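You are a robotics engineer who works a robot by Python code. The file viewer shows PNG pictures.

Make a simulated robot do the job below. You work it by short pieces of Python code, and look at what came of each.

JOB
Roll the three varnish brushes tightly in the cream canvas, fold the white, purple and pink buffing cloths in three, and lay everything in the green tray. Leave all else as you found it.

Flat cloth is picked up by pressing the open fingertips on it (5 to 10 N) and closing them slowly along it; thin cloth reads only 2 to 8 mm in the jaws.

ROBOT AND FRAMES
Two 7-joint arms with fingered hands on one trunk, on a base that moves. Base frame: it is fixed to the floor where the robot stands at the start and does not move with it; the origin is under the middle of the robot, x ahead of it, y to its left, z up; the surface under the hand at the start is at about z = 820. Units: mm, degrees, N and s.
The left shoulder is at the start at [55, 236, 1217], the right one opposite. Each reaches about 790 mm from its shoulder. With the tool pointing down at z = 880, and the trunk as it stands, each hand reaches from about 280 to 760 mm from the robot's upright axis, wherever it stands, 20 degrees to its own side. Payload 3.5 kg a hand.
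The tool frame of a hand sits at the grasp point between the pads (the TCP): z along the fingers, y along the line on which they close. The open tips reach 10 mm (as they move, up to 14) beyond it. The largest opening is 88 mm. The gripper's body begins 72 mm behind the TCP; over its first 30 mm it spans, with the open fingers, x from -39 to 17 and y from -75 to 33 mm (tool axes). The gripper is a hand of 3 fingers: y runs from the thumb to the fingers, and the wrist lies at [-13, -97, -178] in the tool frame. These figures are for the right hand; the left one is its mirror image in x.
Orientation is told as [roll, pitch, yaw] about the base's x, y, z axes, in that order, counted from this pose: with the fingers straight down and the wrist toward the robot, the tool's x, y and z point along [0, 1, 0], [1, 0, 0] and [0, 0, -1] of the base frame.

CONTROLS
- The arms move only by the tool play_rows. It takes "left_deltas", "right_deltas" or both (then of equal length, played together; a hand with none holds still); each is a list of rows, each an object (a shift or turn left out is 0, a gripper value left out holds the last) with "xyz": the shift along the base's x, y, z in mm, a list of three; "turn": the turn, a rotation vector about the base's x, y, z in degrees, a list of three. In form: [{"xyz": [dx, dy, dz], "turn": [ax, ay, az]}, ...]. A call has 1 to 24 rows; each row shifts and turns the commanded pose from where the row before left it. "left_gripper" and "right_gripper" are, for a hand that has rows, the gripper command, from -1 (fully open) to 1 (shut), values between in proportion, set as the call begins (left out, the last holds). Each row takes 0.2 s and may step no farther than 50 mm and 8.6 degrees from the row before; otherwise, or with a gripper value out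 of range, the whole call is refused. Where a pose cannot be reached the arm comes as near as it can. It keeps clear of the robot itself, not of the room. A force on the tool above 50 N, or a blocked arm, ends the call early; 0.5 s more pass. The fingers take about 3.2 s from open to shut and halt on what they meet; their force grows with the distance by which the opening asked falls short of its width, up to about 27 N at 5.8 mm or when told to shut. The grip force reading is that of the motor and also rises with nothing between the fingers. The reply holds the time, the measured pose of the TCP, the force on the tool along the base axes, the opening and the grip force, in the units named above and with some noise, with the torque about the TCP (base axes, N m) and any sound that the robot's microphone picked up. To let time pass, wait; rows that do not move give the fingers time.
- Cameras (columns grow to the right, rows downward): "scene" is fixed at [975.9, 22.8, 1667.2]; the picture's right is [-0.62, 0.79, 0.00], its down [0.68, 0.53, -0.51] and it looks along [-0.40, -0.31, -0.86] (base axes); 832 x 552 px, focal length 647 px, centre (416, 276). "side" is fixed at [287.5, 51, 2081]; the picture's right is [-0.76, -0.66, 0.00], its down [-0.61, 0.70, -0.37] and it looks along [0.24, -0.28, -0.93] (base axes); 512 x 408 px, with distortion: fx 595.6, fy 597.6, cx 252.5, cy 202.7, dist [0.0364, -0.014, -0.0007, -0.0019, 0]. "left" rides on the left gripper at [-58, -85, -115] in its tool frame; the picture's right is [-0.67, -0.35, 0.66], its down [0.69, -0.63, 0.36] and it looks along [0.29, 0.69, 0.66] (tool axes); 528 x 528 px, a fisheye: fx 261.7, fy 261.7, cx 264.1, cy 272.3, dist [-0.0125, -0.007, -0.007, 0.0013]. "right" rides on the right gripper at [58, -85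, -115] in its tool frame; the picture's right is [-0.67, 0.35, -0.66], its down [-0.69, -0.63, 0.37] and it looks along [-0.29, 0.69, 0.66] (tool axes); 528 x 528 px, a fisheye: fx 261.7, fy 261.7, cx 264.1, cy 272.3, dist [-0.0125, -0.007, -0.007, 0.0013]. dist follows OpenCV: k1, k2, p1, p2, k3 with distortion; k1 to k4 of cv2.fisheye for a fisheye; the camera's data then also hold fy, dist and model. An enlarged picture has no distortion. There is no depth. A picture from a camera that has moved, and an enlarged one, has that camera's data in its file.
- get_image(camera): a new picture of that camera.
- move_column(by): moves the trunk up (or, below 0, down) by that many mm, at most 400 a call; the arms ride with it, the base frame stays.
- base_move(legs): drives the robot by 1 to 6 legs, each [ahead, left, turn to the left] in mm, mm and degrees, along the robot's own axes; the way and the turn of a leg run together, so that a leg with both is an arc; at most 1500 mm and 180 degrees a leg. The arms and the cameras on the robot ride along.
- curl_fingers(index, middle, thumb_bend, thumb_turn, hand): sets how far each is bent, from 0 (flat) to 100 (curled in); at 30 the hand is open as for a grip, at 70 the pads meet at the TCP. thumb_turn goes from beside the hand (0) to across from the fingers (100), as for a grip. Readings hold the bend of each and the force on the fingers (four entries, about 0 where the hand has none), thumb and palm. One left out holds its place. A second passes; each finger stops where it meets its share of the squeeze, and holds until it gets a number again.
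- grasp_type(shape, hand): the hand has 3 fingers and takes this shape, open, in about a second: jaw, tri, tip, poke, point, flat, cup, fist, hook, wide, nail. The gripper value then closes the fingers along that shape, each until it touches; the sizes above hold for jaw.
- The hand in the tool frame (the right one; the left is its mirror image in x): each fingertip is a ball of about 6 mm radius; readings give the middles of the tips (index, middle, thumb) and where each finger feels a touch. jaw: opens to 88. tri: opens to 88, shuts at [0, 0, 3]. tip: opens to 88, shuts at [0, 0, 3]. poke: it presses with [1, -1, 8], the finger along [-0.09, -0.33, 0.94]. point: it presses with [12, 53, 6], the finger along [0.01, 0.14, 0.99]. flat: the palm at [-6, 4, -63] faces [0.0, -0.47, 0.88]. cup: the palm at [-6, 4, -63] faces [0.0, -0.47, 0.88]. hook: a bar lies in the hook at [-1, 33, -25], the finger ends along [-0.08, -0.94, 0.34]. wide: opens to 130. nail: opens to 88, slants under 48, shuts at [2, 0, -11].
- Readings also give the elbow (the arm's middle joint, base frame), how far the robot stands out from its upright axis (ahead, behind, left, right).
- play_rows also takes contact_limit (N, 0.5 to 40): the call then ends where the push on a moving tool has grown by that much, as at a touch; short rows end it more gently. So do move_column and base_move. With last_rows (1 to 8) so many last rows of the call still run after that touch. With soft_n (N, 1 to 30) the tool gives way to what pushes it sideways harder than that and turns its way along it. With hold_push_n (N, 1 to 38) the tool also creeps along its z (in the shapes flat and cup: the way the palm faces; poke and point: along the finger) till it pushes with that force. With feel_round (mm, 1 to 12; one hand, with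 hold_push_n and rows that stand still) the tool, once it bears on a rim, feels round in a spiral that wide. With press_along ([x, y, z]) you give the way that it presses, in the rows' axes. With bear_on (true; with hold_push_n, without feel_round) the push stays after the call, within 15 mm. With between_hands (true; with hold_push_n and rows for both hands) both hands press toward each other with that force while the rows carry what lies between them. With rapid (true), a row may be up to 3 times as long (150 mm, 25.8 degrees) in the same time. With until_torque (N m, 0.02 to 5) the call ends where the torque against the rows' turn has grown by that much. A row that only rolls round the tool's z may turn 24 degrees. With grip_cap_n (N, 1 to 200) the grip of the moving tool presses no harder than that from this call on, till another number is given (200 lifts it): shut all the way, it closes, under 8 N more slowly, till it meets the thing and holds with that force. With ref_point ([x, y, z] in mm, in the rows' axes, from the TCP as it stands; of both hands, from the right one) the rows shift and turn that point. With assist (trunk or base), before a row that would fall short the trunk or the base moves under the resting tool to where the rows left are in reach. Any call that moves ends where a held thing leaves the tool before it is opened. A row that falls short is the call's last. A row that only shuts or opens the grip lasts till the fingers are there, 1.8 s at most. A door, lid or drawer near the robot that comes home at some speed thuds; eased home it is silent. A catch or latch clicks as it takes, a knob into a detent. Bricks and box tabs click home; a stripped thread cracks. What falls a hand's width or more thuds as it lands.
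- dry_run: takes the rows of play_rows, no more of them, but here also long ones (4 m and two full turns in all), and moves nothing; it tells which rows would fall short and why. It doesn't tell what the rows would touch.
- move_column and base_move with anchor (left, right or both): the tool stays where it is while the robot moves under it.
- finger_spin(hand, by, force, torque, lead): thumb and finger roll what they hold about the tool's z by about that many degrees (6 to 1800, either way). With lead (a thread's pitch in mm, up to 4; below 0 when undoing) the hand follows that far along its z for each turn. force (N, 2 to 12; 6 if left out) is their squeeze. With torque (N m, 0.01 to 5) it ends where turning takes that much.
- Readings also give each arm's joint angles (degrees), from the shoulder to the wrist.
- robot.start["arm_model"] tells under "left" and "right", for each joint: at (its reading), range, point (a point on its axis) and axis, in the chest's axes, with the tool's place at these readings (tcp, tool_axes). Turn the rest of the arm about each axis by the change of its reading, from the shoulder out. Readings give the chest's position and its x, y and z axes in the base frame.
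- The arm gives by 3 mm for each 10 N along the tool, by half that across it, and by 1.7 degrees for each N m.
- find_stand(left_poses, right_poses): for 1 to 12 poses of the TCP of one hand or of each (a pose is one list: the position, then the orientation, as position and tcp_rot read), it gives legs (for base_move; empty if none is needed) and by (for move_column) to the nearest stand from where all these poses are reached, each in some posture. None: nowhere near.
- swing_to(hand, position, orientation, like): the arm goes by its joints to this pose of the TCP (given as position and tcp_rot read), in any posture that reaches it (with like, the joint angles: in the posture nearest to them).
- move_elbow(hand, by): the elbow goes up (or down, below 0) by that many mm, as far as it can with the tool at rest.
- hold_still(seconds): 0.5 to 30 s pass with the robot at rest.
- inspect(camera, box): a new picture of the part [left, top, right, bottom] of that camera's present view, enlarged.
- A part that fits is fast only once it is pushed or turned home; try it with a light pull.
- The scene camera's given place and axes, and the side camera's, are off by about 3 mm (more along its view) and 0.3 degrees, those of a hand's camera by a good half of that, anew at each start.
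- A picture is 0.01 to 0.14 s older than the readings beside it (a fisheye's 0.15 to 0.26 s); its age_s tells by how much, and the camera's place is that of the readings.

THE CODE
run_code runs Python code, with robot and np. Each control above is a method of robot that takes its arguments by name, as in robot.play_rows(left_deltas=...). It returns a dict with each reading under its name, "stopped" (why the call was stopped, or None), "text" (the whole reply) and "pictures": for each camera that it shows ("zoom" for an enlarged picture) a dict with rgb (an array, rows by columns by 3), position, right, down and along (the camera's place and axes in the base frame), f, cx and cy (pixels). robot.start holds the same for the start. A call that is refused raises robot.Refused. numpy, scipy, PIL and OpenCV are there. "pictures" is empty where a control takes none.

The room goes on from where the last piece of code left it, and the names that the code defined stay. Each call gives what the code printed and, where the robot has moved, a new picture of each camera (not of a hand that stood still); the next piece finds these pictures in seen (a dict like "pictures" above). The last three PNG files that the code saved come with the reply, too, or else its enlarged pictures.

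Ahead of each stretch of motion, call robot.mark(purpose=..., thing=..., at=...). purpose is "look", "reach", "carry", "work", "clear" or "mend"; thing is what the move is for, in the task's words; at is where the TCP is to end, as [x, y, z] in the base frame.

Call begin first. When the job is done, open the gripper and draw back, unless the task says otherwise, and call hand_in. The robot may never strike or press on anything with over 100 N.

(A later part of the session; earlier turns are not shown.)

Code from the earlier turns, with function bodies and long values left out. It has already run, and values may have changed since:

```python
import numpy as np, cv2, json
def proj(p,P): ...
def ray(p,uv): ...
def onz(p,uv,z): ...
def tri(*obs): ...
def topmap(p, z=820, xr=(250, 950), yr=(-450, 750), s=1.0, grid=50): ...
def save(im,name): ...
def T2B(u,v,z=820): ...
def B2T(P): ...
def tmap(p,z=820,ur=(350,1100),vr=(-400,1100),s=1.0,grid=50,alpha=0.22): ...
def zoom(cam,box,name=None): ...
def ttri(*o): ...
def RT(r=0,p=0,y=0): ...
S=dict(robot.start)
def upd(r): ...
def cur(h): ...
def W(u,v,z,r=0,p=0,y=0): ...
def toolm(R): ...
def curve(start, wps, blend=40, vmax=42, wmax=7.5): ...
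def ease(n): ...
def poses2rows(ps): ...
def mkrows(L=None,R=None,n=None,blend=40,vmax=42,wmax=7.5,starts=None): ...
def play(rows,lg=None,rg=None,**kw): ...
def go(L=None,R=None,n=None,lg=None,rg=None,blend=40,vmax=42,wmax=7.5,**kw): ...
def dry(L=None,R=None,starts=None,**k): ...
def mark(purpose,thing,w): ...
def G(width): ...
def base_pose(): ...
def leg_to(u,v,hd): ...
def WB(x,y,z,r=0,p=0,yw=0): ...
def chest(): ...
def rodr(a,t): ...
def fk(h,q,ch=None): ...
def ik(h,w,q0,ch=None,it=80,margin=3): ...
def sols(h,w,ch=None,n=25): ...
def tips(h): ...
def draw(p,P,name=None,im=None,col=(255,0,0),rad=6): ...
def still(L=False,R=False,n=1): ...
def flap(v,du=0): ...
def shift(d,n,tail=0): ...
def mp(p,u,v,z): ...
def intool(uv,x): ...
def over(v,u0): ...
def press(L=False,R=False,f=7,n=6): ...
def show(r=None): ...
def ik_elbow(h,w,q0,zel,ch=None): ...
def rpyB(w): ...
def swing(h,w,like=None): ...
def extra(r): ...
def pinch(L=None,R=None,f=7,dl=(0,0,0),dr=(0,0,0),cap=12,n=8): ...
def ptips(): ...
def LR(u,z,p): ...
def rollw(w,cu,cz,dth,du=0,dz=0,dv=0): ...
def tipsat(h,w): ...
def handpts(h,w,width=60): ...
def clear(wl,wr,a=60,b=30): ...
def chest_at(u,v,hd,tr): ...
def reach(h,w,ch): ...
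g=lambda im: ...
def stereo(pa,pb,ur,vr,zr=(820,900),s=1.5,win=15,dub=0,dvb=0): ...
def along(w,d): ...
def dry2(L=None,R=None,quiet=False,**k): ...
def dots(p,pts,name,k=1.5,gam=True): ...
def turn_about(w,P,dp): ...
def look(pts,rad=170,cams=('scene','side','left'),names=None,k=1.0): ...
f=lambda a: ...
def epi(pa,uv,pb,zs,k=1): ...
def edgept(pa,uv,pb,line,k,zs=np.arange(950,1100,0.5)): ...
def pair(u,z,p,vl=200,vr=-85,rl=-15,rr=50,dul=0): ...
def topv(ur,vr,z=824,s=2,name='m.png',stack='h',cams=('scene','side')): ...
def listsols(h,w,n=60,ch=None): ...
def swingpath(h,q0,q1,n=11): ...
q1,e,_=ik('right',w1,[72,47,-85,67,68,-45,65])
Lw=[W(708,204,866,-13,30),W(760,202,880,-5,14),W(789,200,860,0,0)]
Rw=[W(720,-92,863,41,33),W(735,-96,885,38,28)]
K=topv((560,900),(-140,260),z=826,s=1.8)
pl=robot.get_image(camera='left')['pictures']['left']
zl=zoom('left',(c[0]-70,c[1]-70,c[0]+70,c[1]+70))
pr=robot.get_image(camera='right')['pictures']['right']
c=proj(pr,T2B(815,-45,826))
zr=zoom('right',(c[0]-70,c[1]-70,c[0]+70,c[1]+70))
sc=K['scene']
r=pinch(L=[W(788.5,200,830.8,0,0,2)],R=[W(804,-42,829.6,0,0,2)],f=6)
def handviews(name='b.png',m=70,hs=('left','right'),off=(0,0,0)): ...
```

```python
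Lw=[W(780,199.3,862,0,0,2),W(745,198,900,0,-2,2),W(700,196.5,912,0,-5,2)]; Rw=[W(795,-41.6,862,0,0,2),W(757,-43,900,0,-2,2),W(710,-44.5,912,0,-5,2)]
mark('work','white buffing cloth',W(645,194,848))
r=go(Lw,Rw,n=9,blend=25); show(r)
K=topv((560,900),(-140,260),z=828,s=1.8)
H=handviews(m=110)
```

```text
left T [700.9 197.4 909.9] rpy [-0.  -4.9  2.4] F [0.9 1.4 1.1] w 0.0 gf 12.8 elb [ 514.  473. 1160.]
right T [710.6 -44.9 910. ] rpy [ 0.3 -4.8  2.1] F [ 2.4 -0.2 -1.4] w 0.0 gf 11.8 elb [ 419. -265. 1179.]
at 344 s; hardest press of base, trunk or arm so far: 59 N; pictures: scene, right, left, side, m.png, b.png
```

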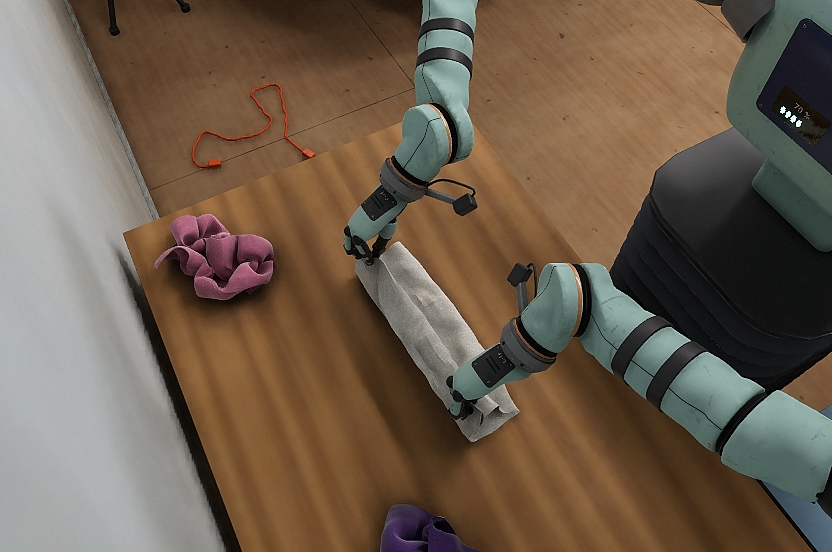

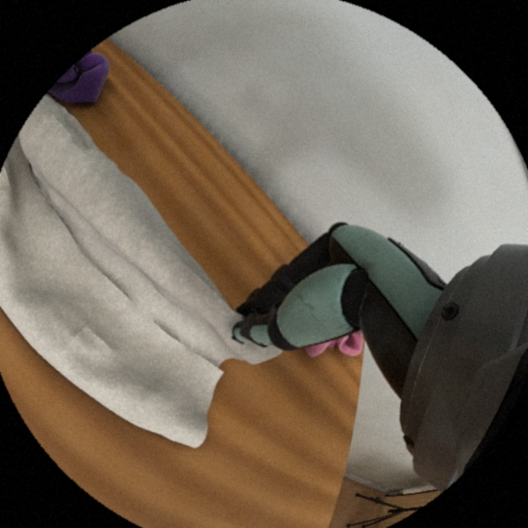

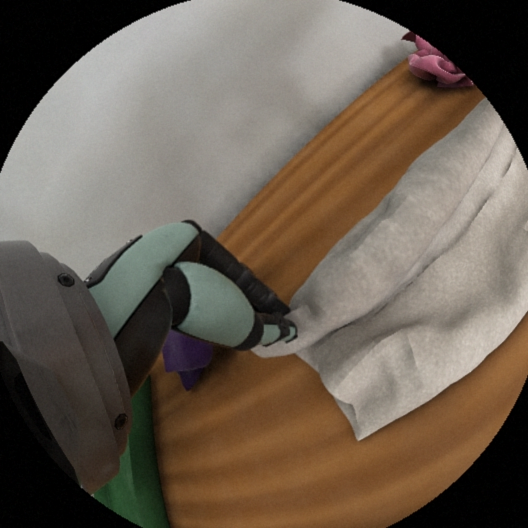

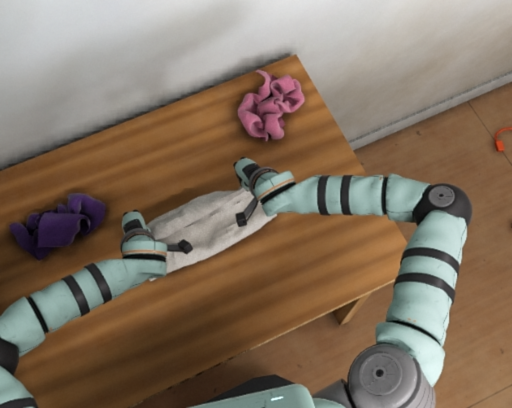

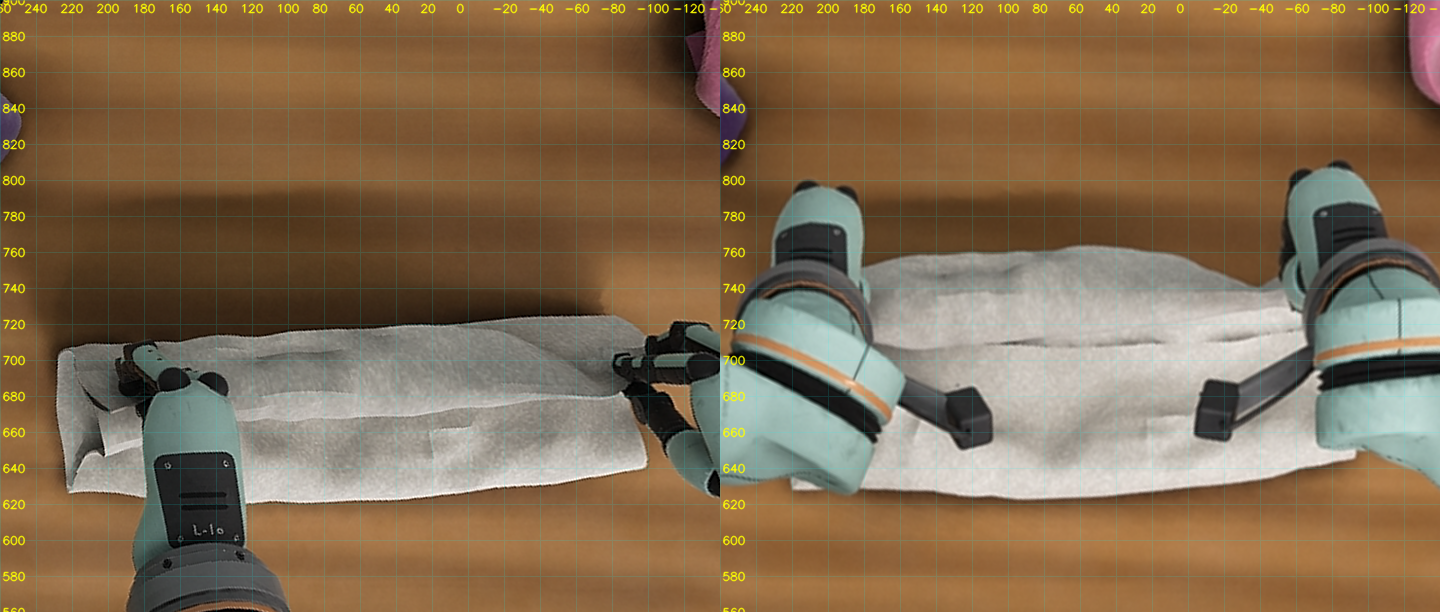

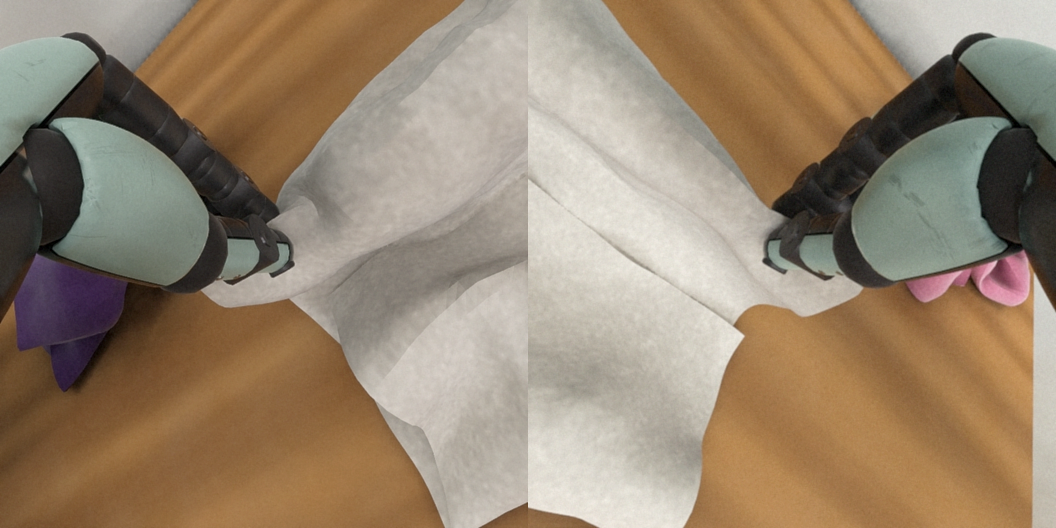

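```python
Lw=[W(672,195.5,885,0,-14,2),W(659,195,848,0,-26,2)]; Rw=[W(685,-46,885,0,-14,2),W(674,-47,848,0,-26,2)]
mark('work','white buffing cloth',Lw[-1])
r=go(Lw,Rw,n=8,blend=25); show(r)
K=topv((560,800),(-140,260),z=832,s=1.8)
H=handviews(m=110)
```

```text
left T [659.3 194.4 848.2] rpy [ -0.1 -26.1   2. ] F [-0.7  1.7  1.2] w 0.0 gf 11.9 elb [ 492.  464. 1087.]
right T [674.3 -47.6 847.4] rpy [ -0.4 -25.8   2.1] F [ 1.4 -1.6 -2.5] w 0.0 gf 11.9 elb [ 366. -280. 1096.]
at 346 s; hardest press of base, trunk or arm so far: 59 N; pictures: scene, right, left, side, m.png, b.png
```

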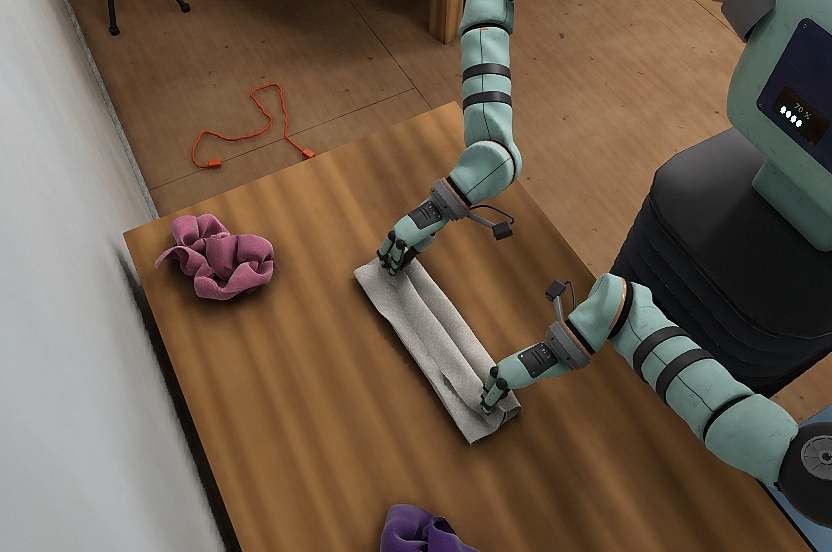

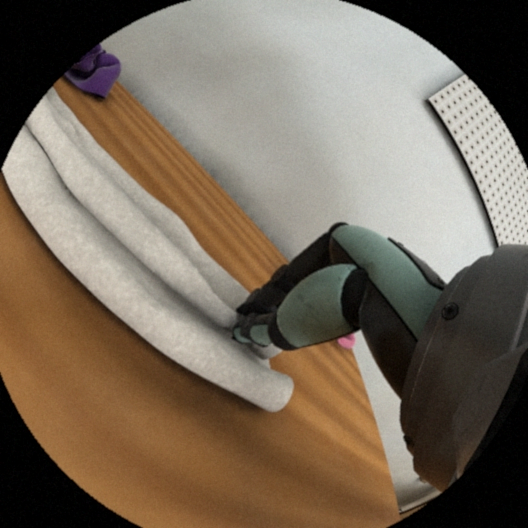

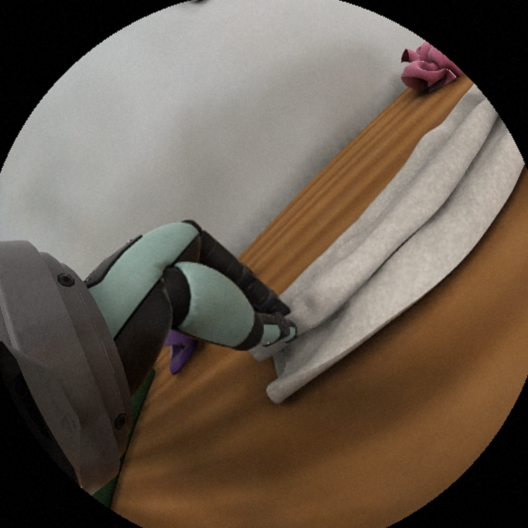

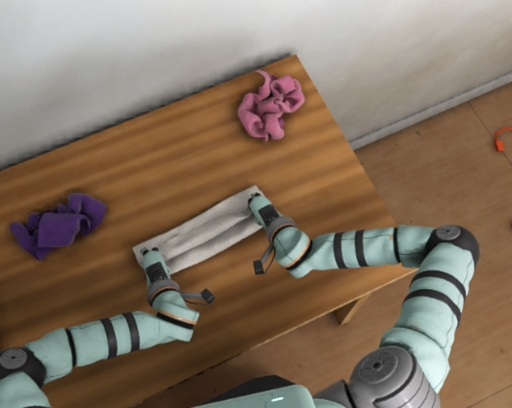

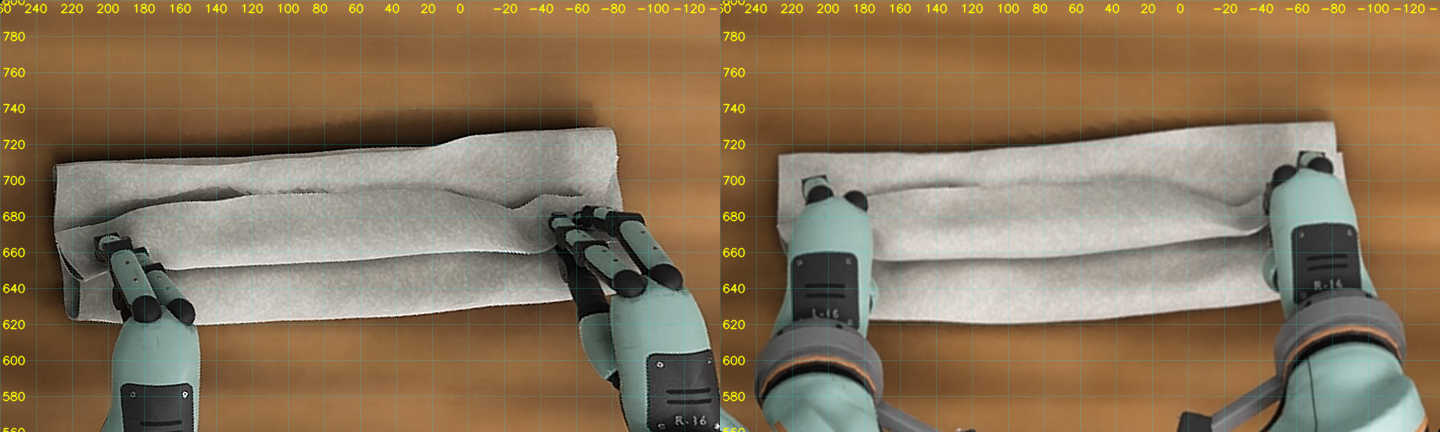

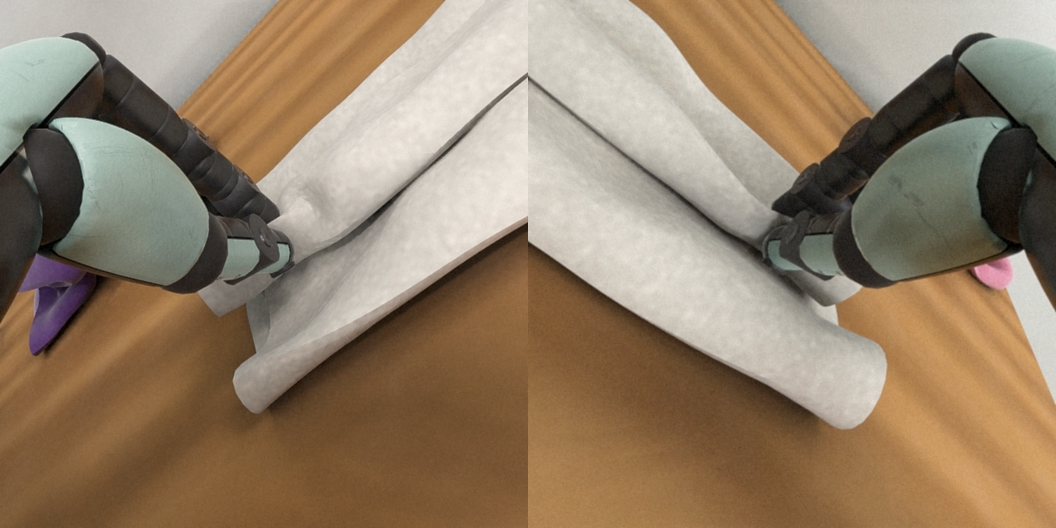

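```python
def Wf(u,v,z,p,wd,y=2,r=0):   # pose whose finger-tip middle lies at (u,v,z)
    w=W(u,v,z,r,p,y); return along(w,(0,-(wd/2+6),-3))
ptips()
Lw=[Wf(668,194.5,846,-12,14),Wf(676,195,844,8,28),Wf(678,195,840,24,30)]; Rw=[Wf(683,-47,846,-12,14),Wf(691,-47,843,8,28),Wf(693,-47,839.5,24,30)]
mark('work','white buffing cloth',Wf(632,194,840,24,30))
r=go(Lw,Rw,n=9,blend=10,lg=G(30),rg=G(30)); show(r); ptips()
K=topv((560,800),(-140,260),z=832,s=1.8)
H=handviews(m=110)
```

```text
left [[664.9, 193.3, 846.1], [661.8, 204.2, 846.2], [653.7, 194.6, 841.4]]
right [[677.2, -43.4, 845.1], [678.3, -57.5, 845.0], [668.5, -49.0, 840.7]]
left T [659.6 194.9 851.3] rpy [-0.2 24.1  1.7] F [ 1.8 -1.2  0.9] w 30.7 gf 0.0 elb [ 511.  452. 1138.]
right T [675.2 -47.2 851.3] rpy [ 0.2 23.6  1.8] F [1.1 0.6 1.1] w 29.4 gf 0.0 elb [ 455. -226. 1180.]
left [[678.6, 191.1, 839.5], [678.0, 204.4, 840.0], [639.2, 193.9, 858.6]]
right [[692.4, -41.8, 838.8], [692.9, -55.4, 839.5], [654.0, -47.9, 857.1]]
at 349 s; hardest press of base, trunk or arm so far: 59 N; pictures: scene, right, left, side, m.png, b.png
```

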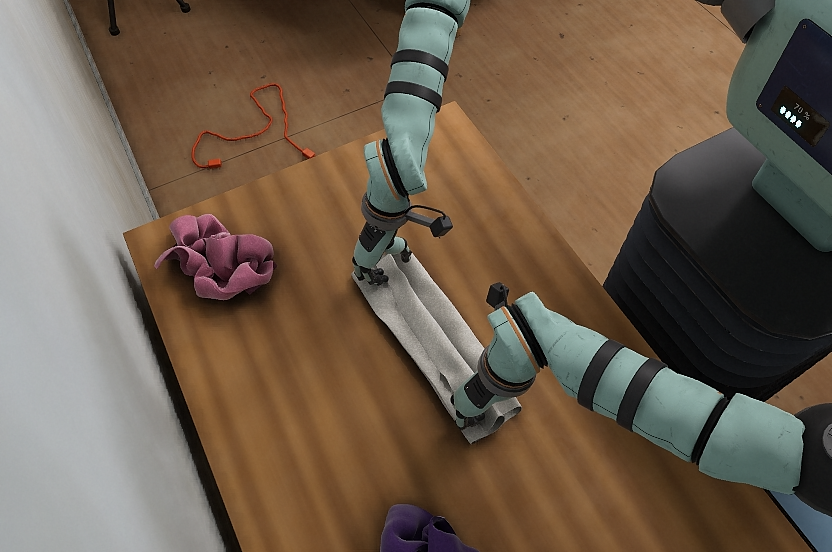

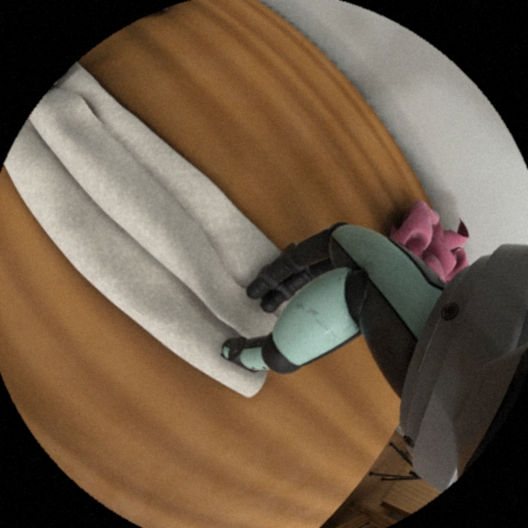

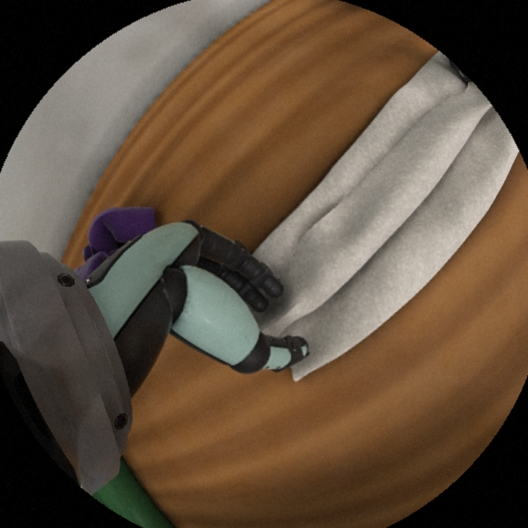

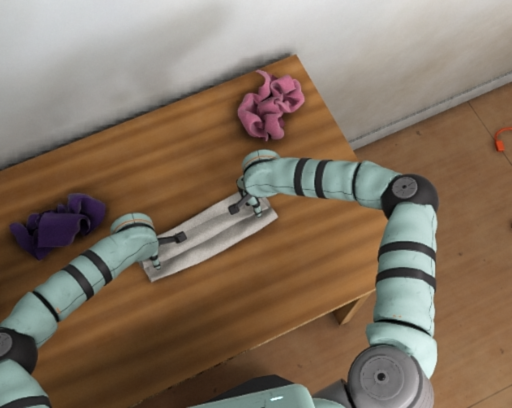

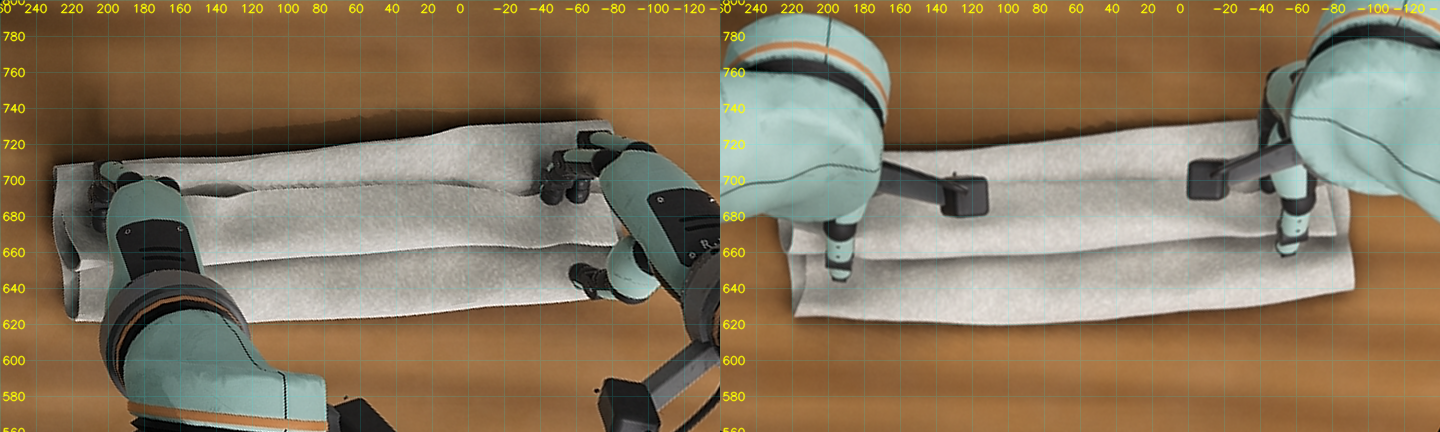

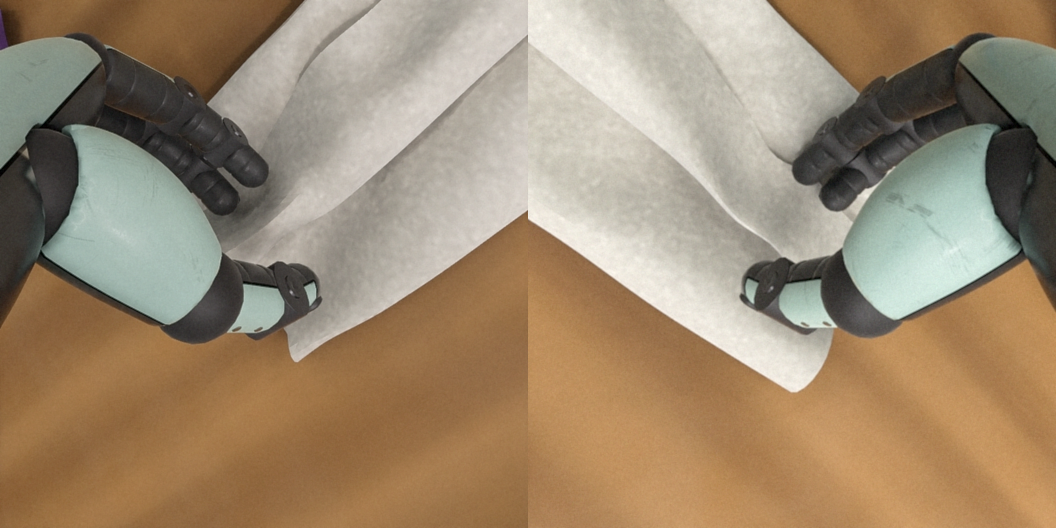

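```python
Lw=[Wf(672,195,837,24,30),Wf(645,194,838,24,30),Wf(626,193.5,841,24,30)]; Rw=[Wf(687,-47,836.5,24,30),Wf(660,-48,837.5,24,30),Wf(641,-48.5,841,24,30)]
r=go(Lw,Rw,n=10,blend=10); show(r); ptips()
K=topv((560,800),(-140,260),z=832,s=1.8)
H=handviews(m=110)
```

```text
left T [608.4 192.9 852. ] rpy [ 0.4 23.8  2.4] F [ 1.3 -1.2  0.5] w 30.7 gf 0.0 elb [ 511.  468. 1142.]
right T [622.8 -49.8 851.8] rpy [-0.2 24.1  2.1] F [3.2 1.4 1.4] w 29.4 gf 0.1 elb [ 434. -251. 1189.]
left [[627.5, 189.3, 840.3], [626.7, 202.7, 840.9], [587.9, 191.7, 859.2]]
right [[639.8, -44.2, 839.1], [640.4, -57.8, 839.9], [601.7, -50.5, 857.7]]
at 351 s; hardest press of base, trunk or arm so far: 59 N; pictures: scene, right, left, side, m.png, b.png
```

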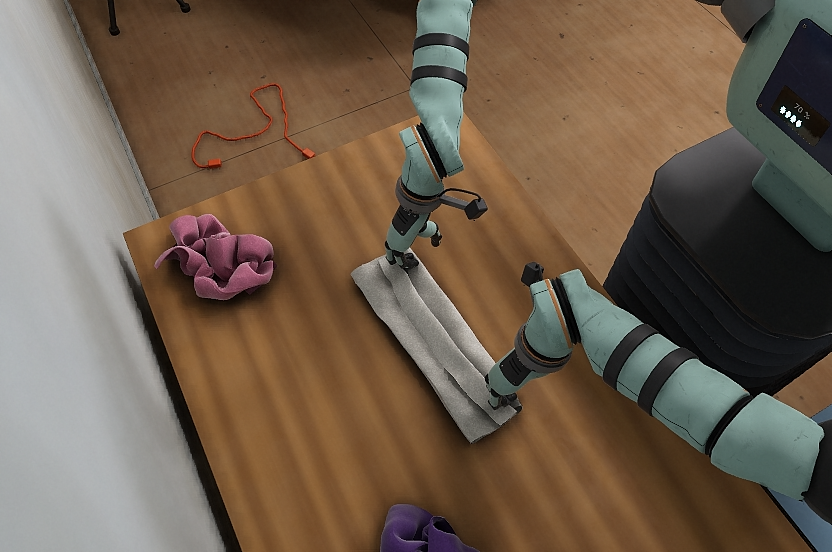

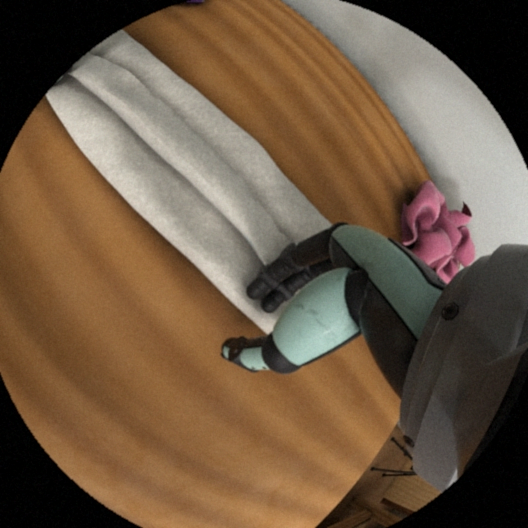

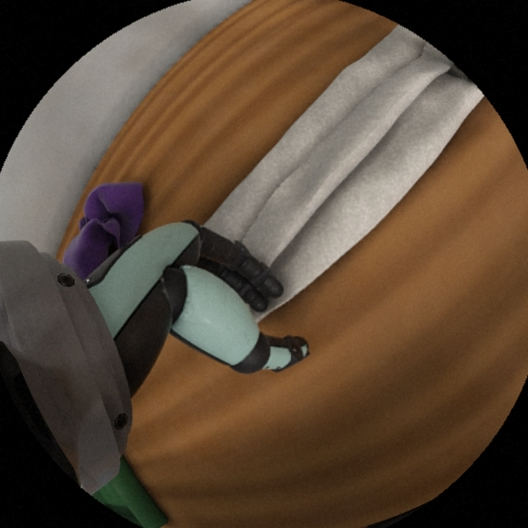

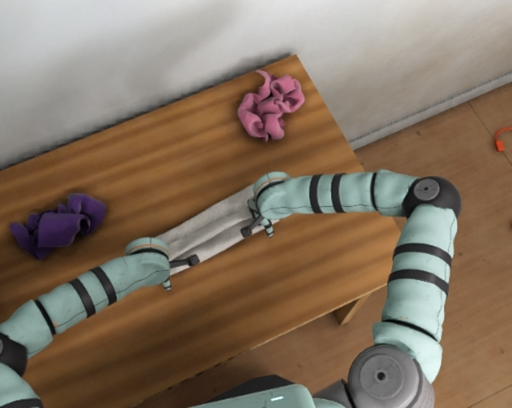

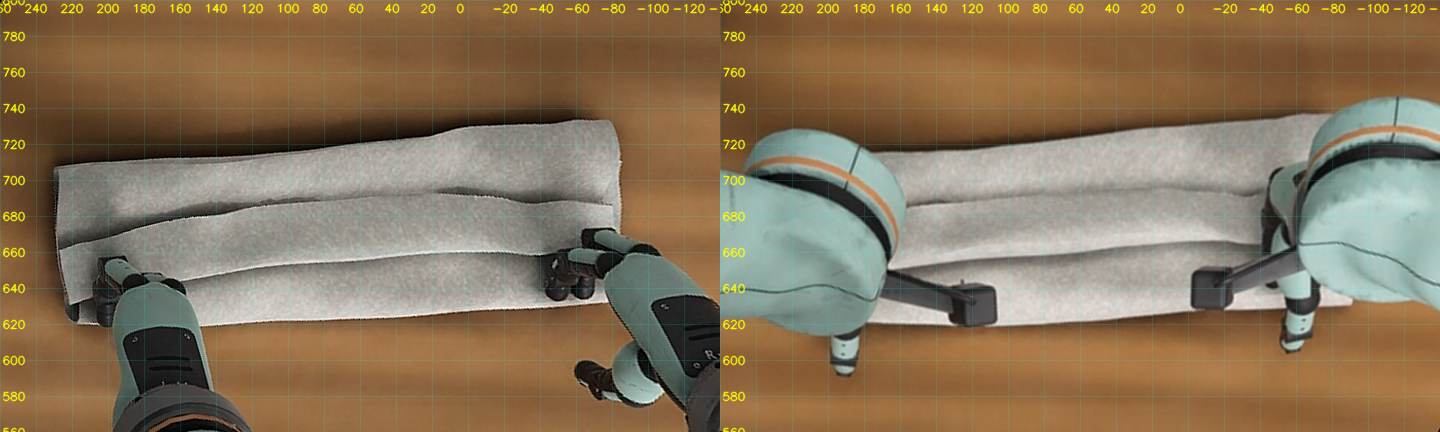

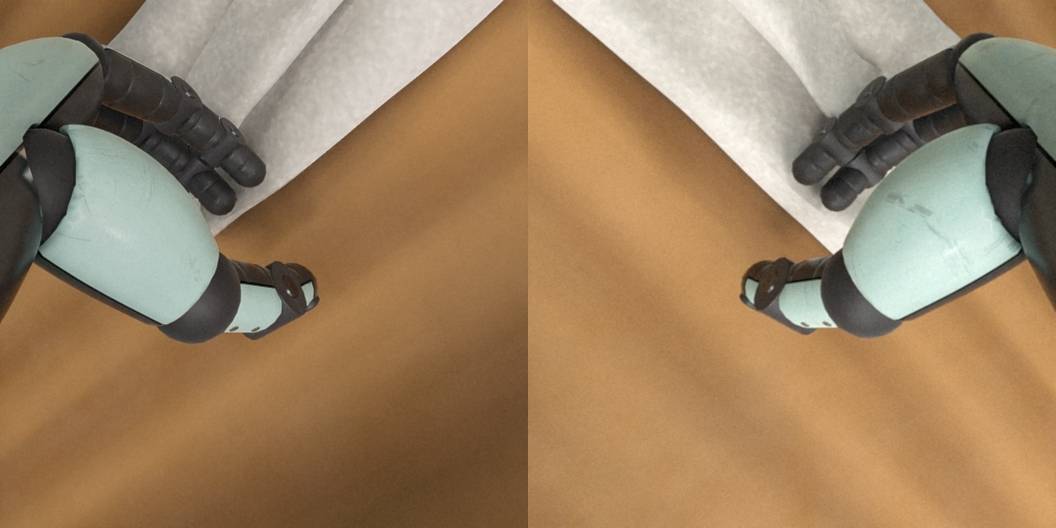

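```python
sa=zoom('scene',(430,350,540,450)); sb=zoom('scene',(340,235,450,335)); save(np.vstack([sa['rgb'],sb['rgb']]),'s.png')
pl=robot.get_image(camera='left')['pictures']['left']; pr=robot.get_image(camera='right')['pictures']['right']
la=zoom('left',(215,120,365,270)); lb=zoom('left',(310,30,460,180)); ra=zoom('right',(165,130,315,280)); rb=zoom('right',(60,30,210,180))
save(np.vstack([np.hstack([la['rgb'],lb['rgb']]),np.hstack([ra['rgb'],rb['rgb']])]),'b.png')
sm=zoom('scene',(345,235,535,450))
def stereo2(pa,pb,ur,vr,zr=(820,860),s=2,win=14):
    zs=np.arange(zr[0],zr[1],1.0); sc=[]
    def gray(p,z):
        im=tmap(p,z=z,ur=ur,vr=vr,s=s,grid=0).astype(np.float32).mean(2)
        return cv2.GaussianBlur(im,(0,0),1.5)-cv2.GaussianBlur(im,(0,0),5)
    for z in zs:
        a=gray(pa,z); b=gray(pb,z); f=lambda x:cv2.GaussianBlur(x,(0,0),sigmaX=win,sigmaY=win/2.5)
        sc.append(f(a*b)/np.sqrt(f(a*a)*f(b*b)+1e-3))
    sc=np.array(sc); return zs[sc.argmax(0)],sc.max(0)
def ptab(pa,pb,ur,vr,du=6,dv=12,thr=0.4):
    Z,C=stereo2(pa,pb,ur,vr); vs=range(vr[1]-6,vr[0],-dv); print('   ',*['%4d'%v for v in vs])
    for u in range(ur[1]-4,ur[0],-du): print(u,*[('%4d'%Z[int((ur[1]-u)*2),int((vr[1]-v)*2)] if C[int((ur[1]-u)*2),int((vr[1]-v)*2)]>thr else '   .') for v in vs])
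ptab(sm,la,(616,730),(90,200)); ptab(sm,ra,(626,740),(-60,50))
```

```text
194  182  170  158  146  134  122  110   98
726    .    .  831  834  834  833  834  833  832
720  824  832  833  832  832  832  832  833  833
714  833  833  833  832  832  832  832  832  833
708  833  833  833  832  832  832  832  833  833
702  834  834    .  835  835  835  834    .    .
696  847    .  834    .  859  859  858  859  859
690  824  831  834  835    .  859  858  858  859
684  830    .  833  834  835  859  859  858  829
678    .    .  833  834  835  835    .    .    .
672    .    .  833    .  836  835    .    .    .
666    .    .    .  838  838  837  840  840  840
660    .    .    .  841  841  839  840  841  832
654    .    .    .  836  836  835  834  833  832
648    .    .    .  836  835  835  834  833  832
642    .    .    .  836  836  835  835    .    .
636    .    .    .    .    .  832  831    .    .
630    .    .    .    .    .  832    .    .    .
624    .    .    .    .    .  826  823    .    .
618    .    .  859  837  827  826  823  822    .
      44   32   20    8   -4  -16  -28  -40  -52
736    .    .  833  830  829  830  830    .    .
730  836  836  835  848  829  830  830  831    .
724  836  836    .    .  829  830  830    .    .
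718  836  836  836  831  831  831    .    .    .
712  837  837  834  831  830  832  834    .    .
706  835  835    .  830  830  832  833    .    .
700  834    .    .    .    .  831  832    .    .
694  832  831  831  829  830  832  832    .    .
688    .    .    .    .    .  832  833    .    .
682    .    .    .    .    .    .    .    .    .
676  844  844  843  843  842    .    .    .  844
670  846  845  845  844  841  840  839    .    .
664  839  838  838  839  839  839  839    .  858
658  838  838  838  839  839  839  838  839    .
652  838    .    .  839    .    .    .  839    .
646    .    .  835  834  835    .    .    .    .
640    .    .  837  836  837    .    .    .    .
634    .    .    .  832  831    .    .    .    .
628    .    .    .  832  831  831    .    .    .
at 351 s; hardest press of base, trunk or arm so far: 59 N; pictures: s.png, b.png
```

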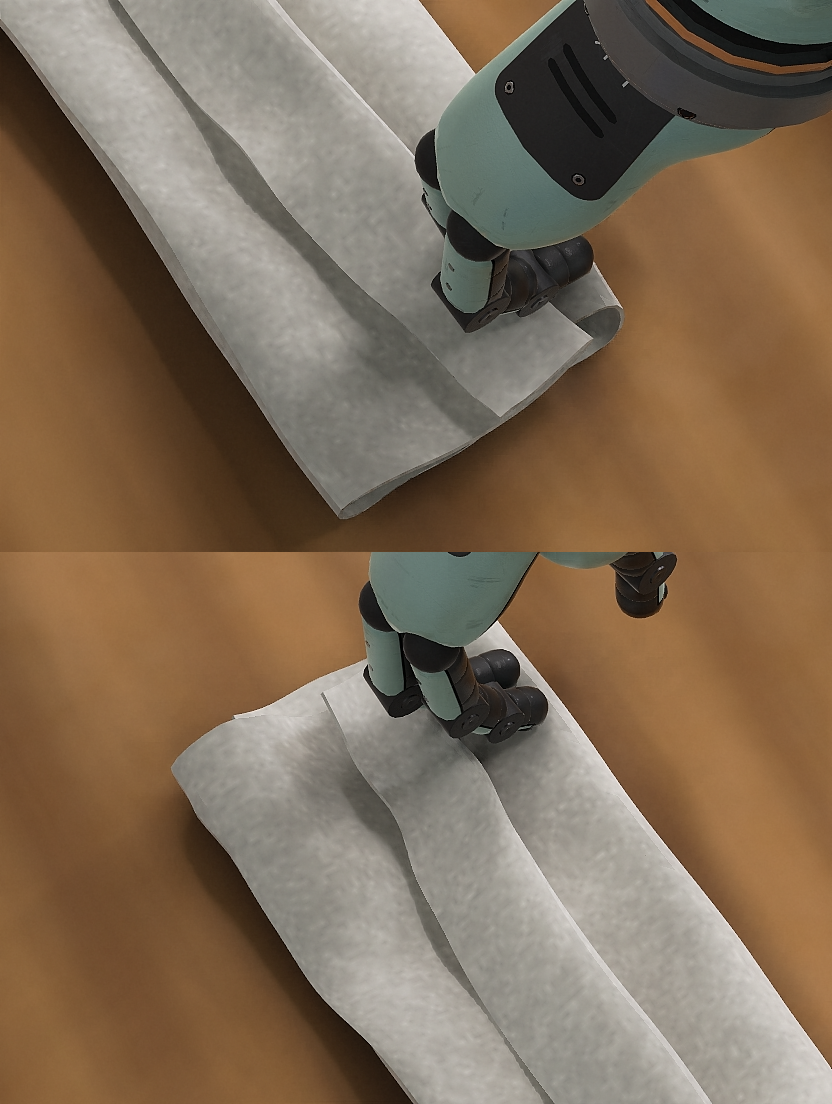

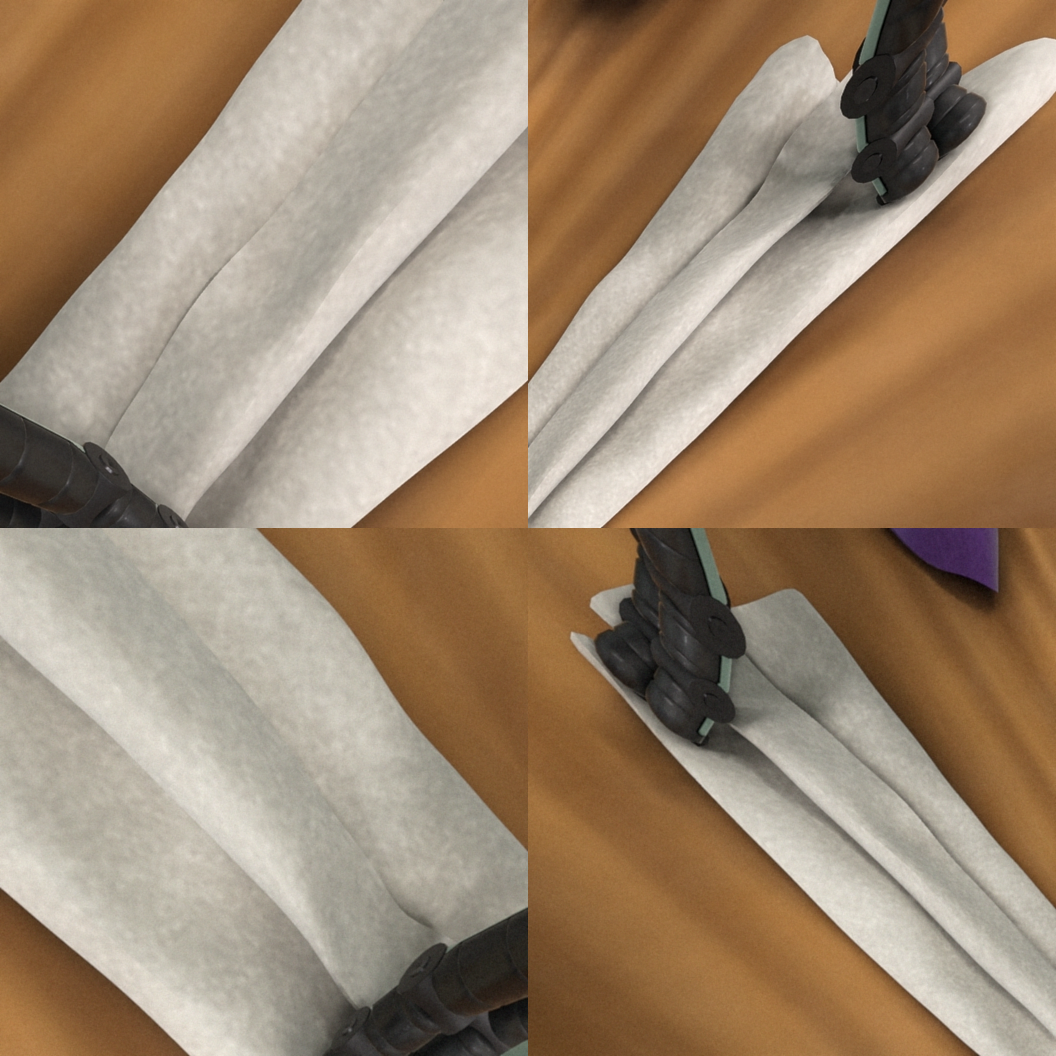

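```python
r=upd(robot.get_image(camera='scene')); show(r); ptips(); print(base_pose())
gL=W(696,186,834,0,8,4); gR=W(716,-45,834,0,8,8)
Lw=[W(612,192,872,0,22,2),W(685,187,868,0,10,4),W(696,186,850,0,8,4)]; Rw=[W(627,-49,872,0,22,2),W(704,-46,868,0,10,7),W(716,-45,850,0,8,8)]
if dry2(Lw,Rw,n=10,blend=20):
    mark('reach','white buffing cloth',gL)
    r=go(Lw,Rw,n=10,blend=20,lg=G(26),rg=G(30)); show(r); ptips()
K=topv((560,800),(-140,260),z=832,s=1.8)
H=handviews(m=110)
```

```text
left T [608.4 192.9 852. ] rpy [ 0.4 23.8  2.4] F [ 1.3 -1.2  0.5] w 30.7 gf 0.0 elb [ 511.  468. 1142.]
right T [622.8 -49.8 851.8] rpy [-0.2 24.1  2.1] F [3.2 1.4 1.4] w 29.4 gf 0.1 elb [ 434. -251. 1189.]
left [[627.5, 189.3, 840.3], [626.7, 202.7, 840.9], [587.9, 191.7, 859.2]]
right [[639.8, -44.2, 839.1], [640.4, -57.8, 839.9], [601.7, -50.5, 857.7]]
(np.float64(164.6413549246987), np.float64(191.86715260450234), np.float64(0.1999999999999993))
10 rows: every row is in reach
left T [695.7 185.4 850.2] rpy [-0.2  8.3  3.8] F [ 0.8 -0.9  1. ] w 27.1 gf 0.0 elb [ 511.  445. 1135.]
right T [716.4 -45.  849.6] rpy [0.2 8.1 8. ] F [ 0.7 -0.7 -0.5] w 29.4 gf 0.0 elb [ 446. -234. 1165.]
left [[715.0, 181.2, 844.1], [713.3, 195.2, 845.0], [675.6, 184.3, 851.5]]
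right [[735.6, -37.3, 842.2], [737.4, -50.8, 842.9], [694.7, -48.0, 849.5]]
at 354 s; hardest press of base, trunk or arm so far: 59 N; pictures: scene, right, left, side, m.png, b.png
```

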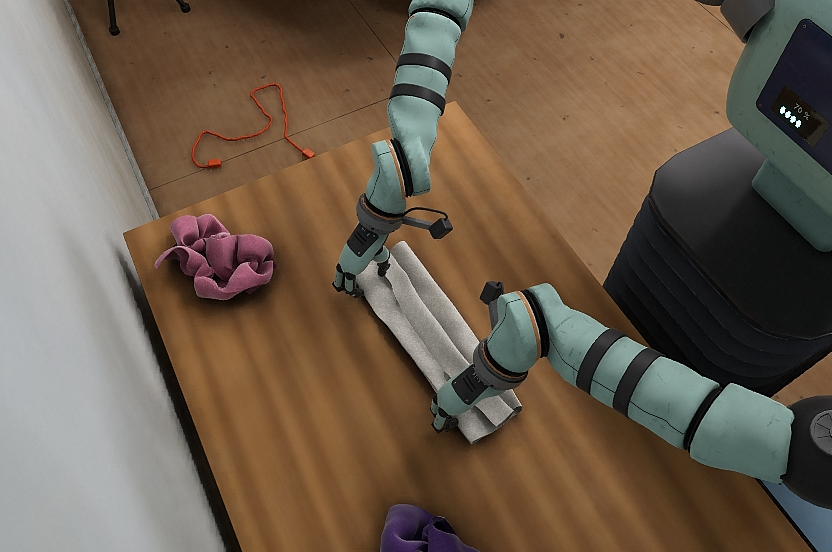

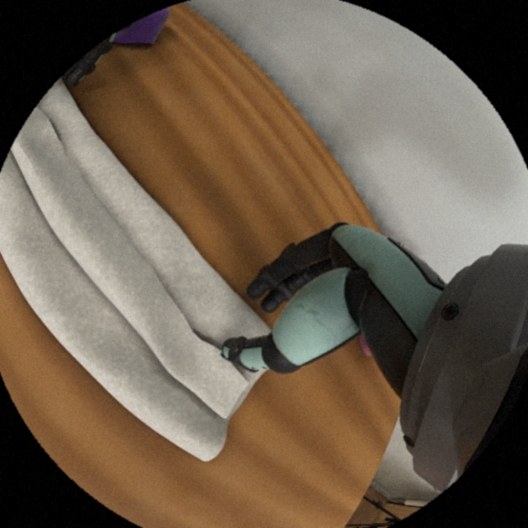

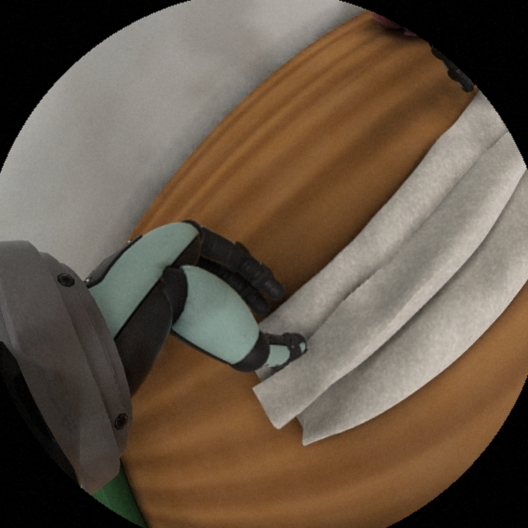

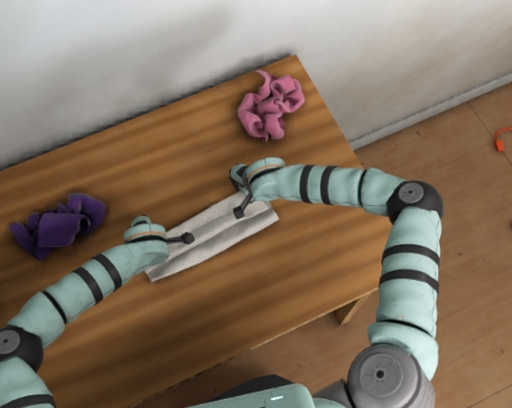

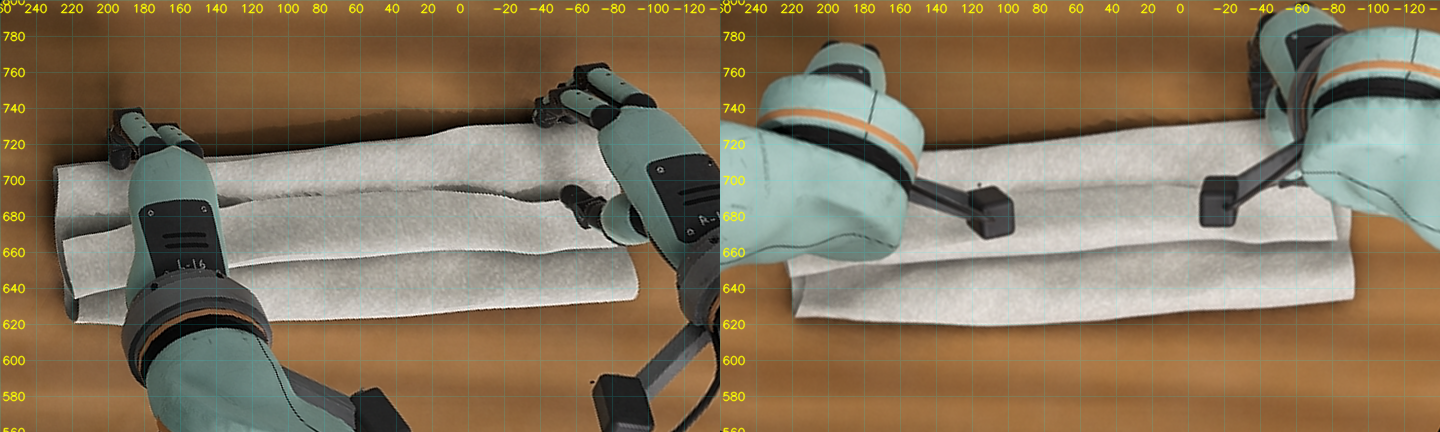

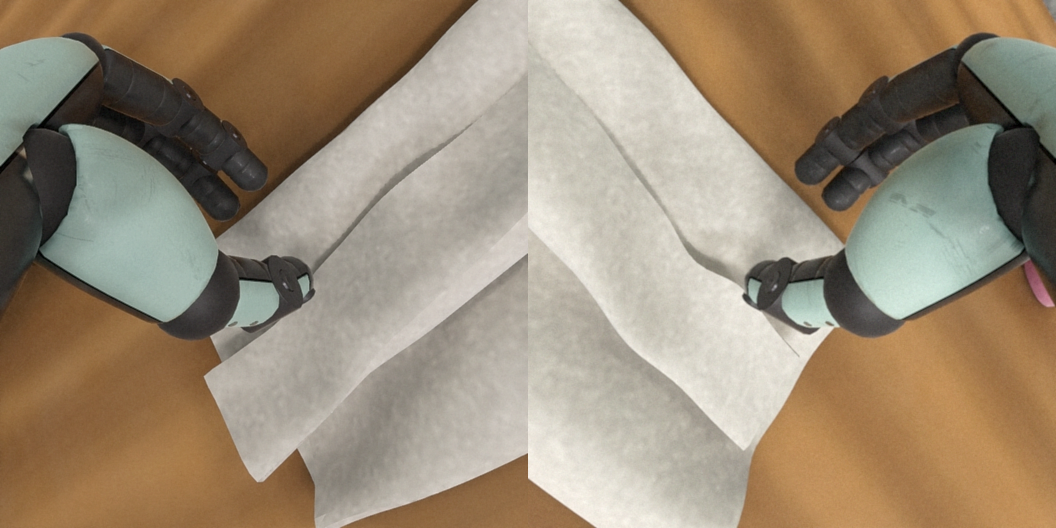

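```python
r=upd(robot.get_image(camera='side')); show(r)
mark('reach','white buffing cloth',W(699,186,834))
r=pinch(L=[W(699.5,186,834.5,0,8,4)],R=[W(717.5,-45,834,0,8,8)],f=7)
K=topv((560,800),(-140,260),z=832,s=1.8)
H=handviews(m=110)
```

```text
left T [695.7 185.4 850.2] rpy [-0.2  8.3  3.8] F [ 0.8 -0.9  1. ] w 27.1 gf 0.0 elb [ 511.  445. 1135.]
right T [716.4 -45.  849.6] rpy [0.2 8.1 8. ] F [ 0.7 -0.7 -0.5] w 29.4 gf 0.0 elb [ 446. -234. 1165.]
left T [698.8 185.7 832.2] rpy [-0.1  7.4  3.8] F [ 1.9 -2.1  6.7] w 27.1 gf 0.0 elb [ 508.  439. 1123.]
right T [717.4 -44.3 832.9] rpy [-0.1  7.9  7.9] F [ 3.1 -1.8  6.4] w 29.4 gf 0.0 elb [ 447. -229. 1153.]
left T [698.6 186.5 831.1] rpy [0.1 7.7 3.9] F [ 0.3 -1.3  7. ] w 0.0 gf 11.8 elb [ 508.  438. 1122.]
right T [716.4 -43.9 830.6] rpy [-0.1  8.1  7.9] F [2.1 2.  6.9] w 0.0 gf 11.9 elb [ 447. -228. 1152.]
[[-0.9, 3.9, 3.4], [8.2, 0.5, 4.2], [0.1, -8.7, 4.5]] [[8.4, 2.3, 3.7], [-9.4, 1.5, 3.4], [-0.6, -6.0, 3.2]]
at 360 s; hardest press of base, trunk or arm so far: 59 N; pictures: scene, right, left, side, m.png, b.png
```

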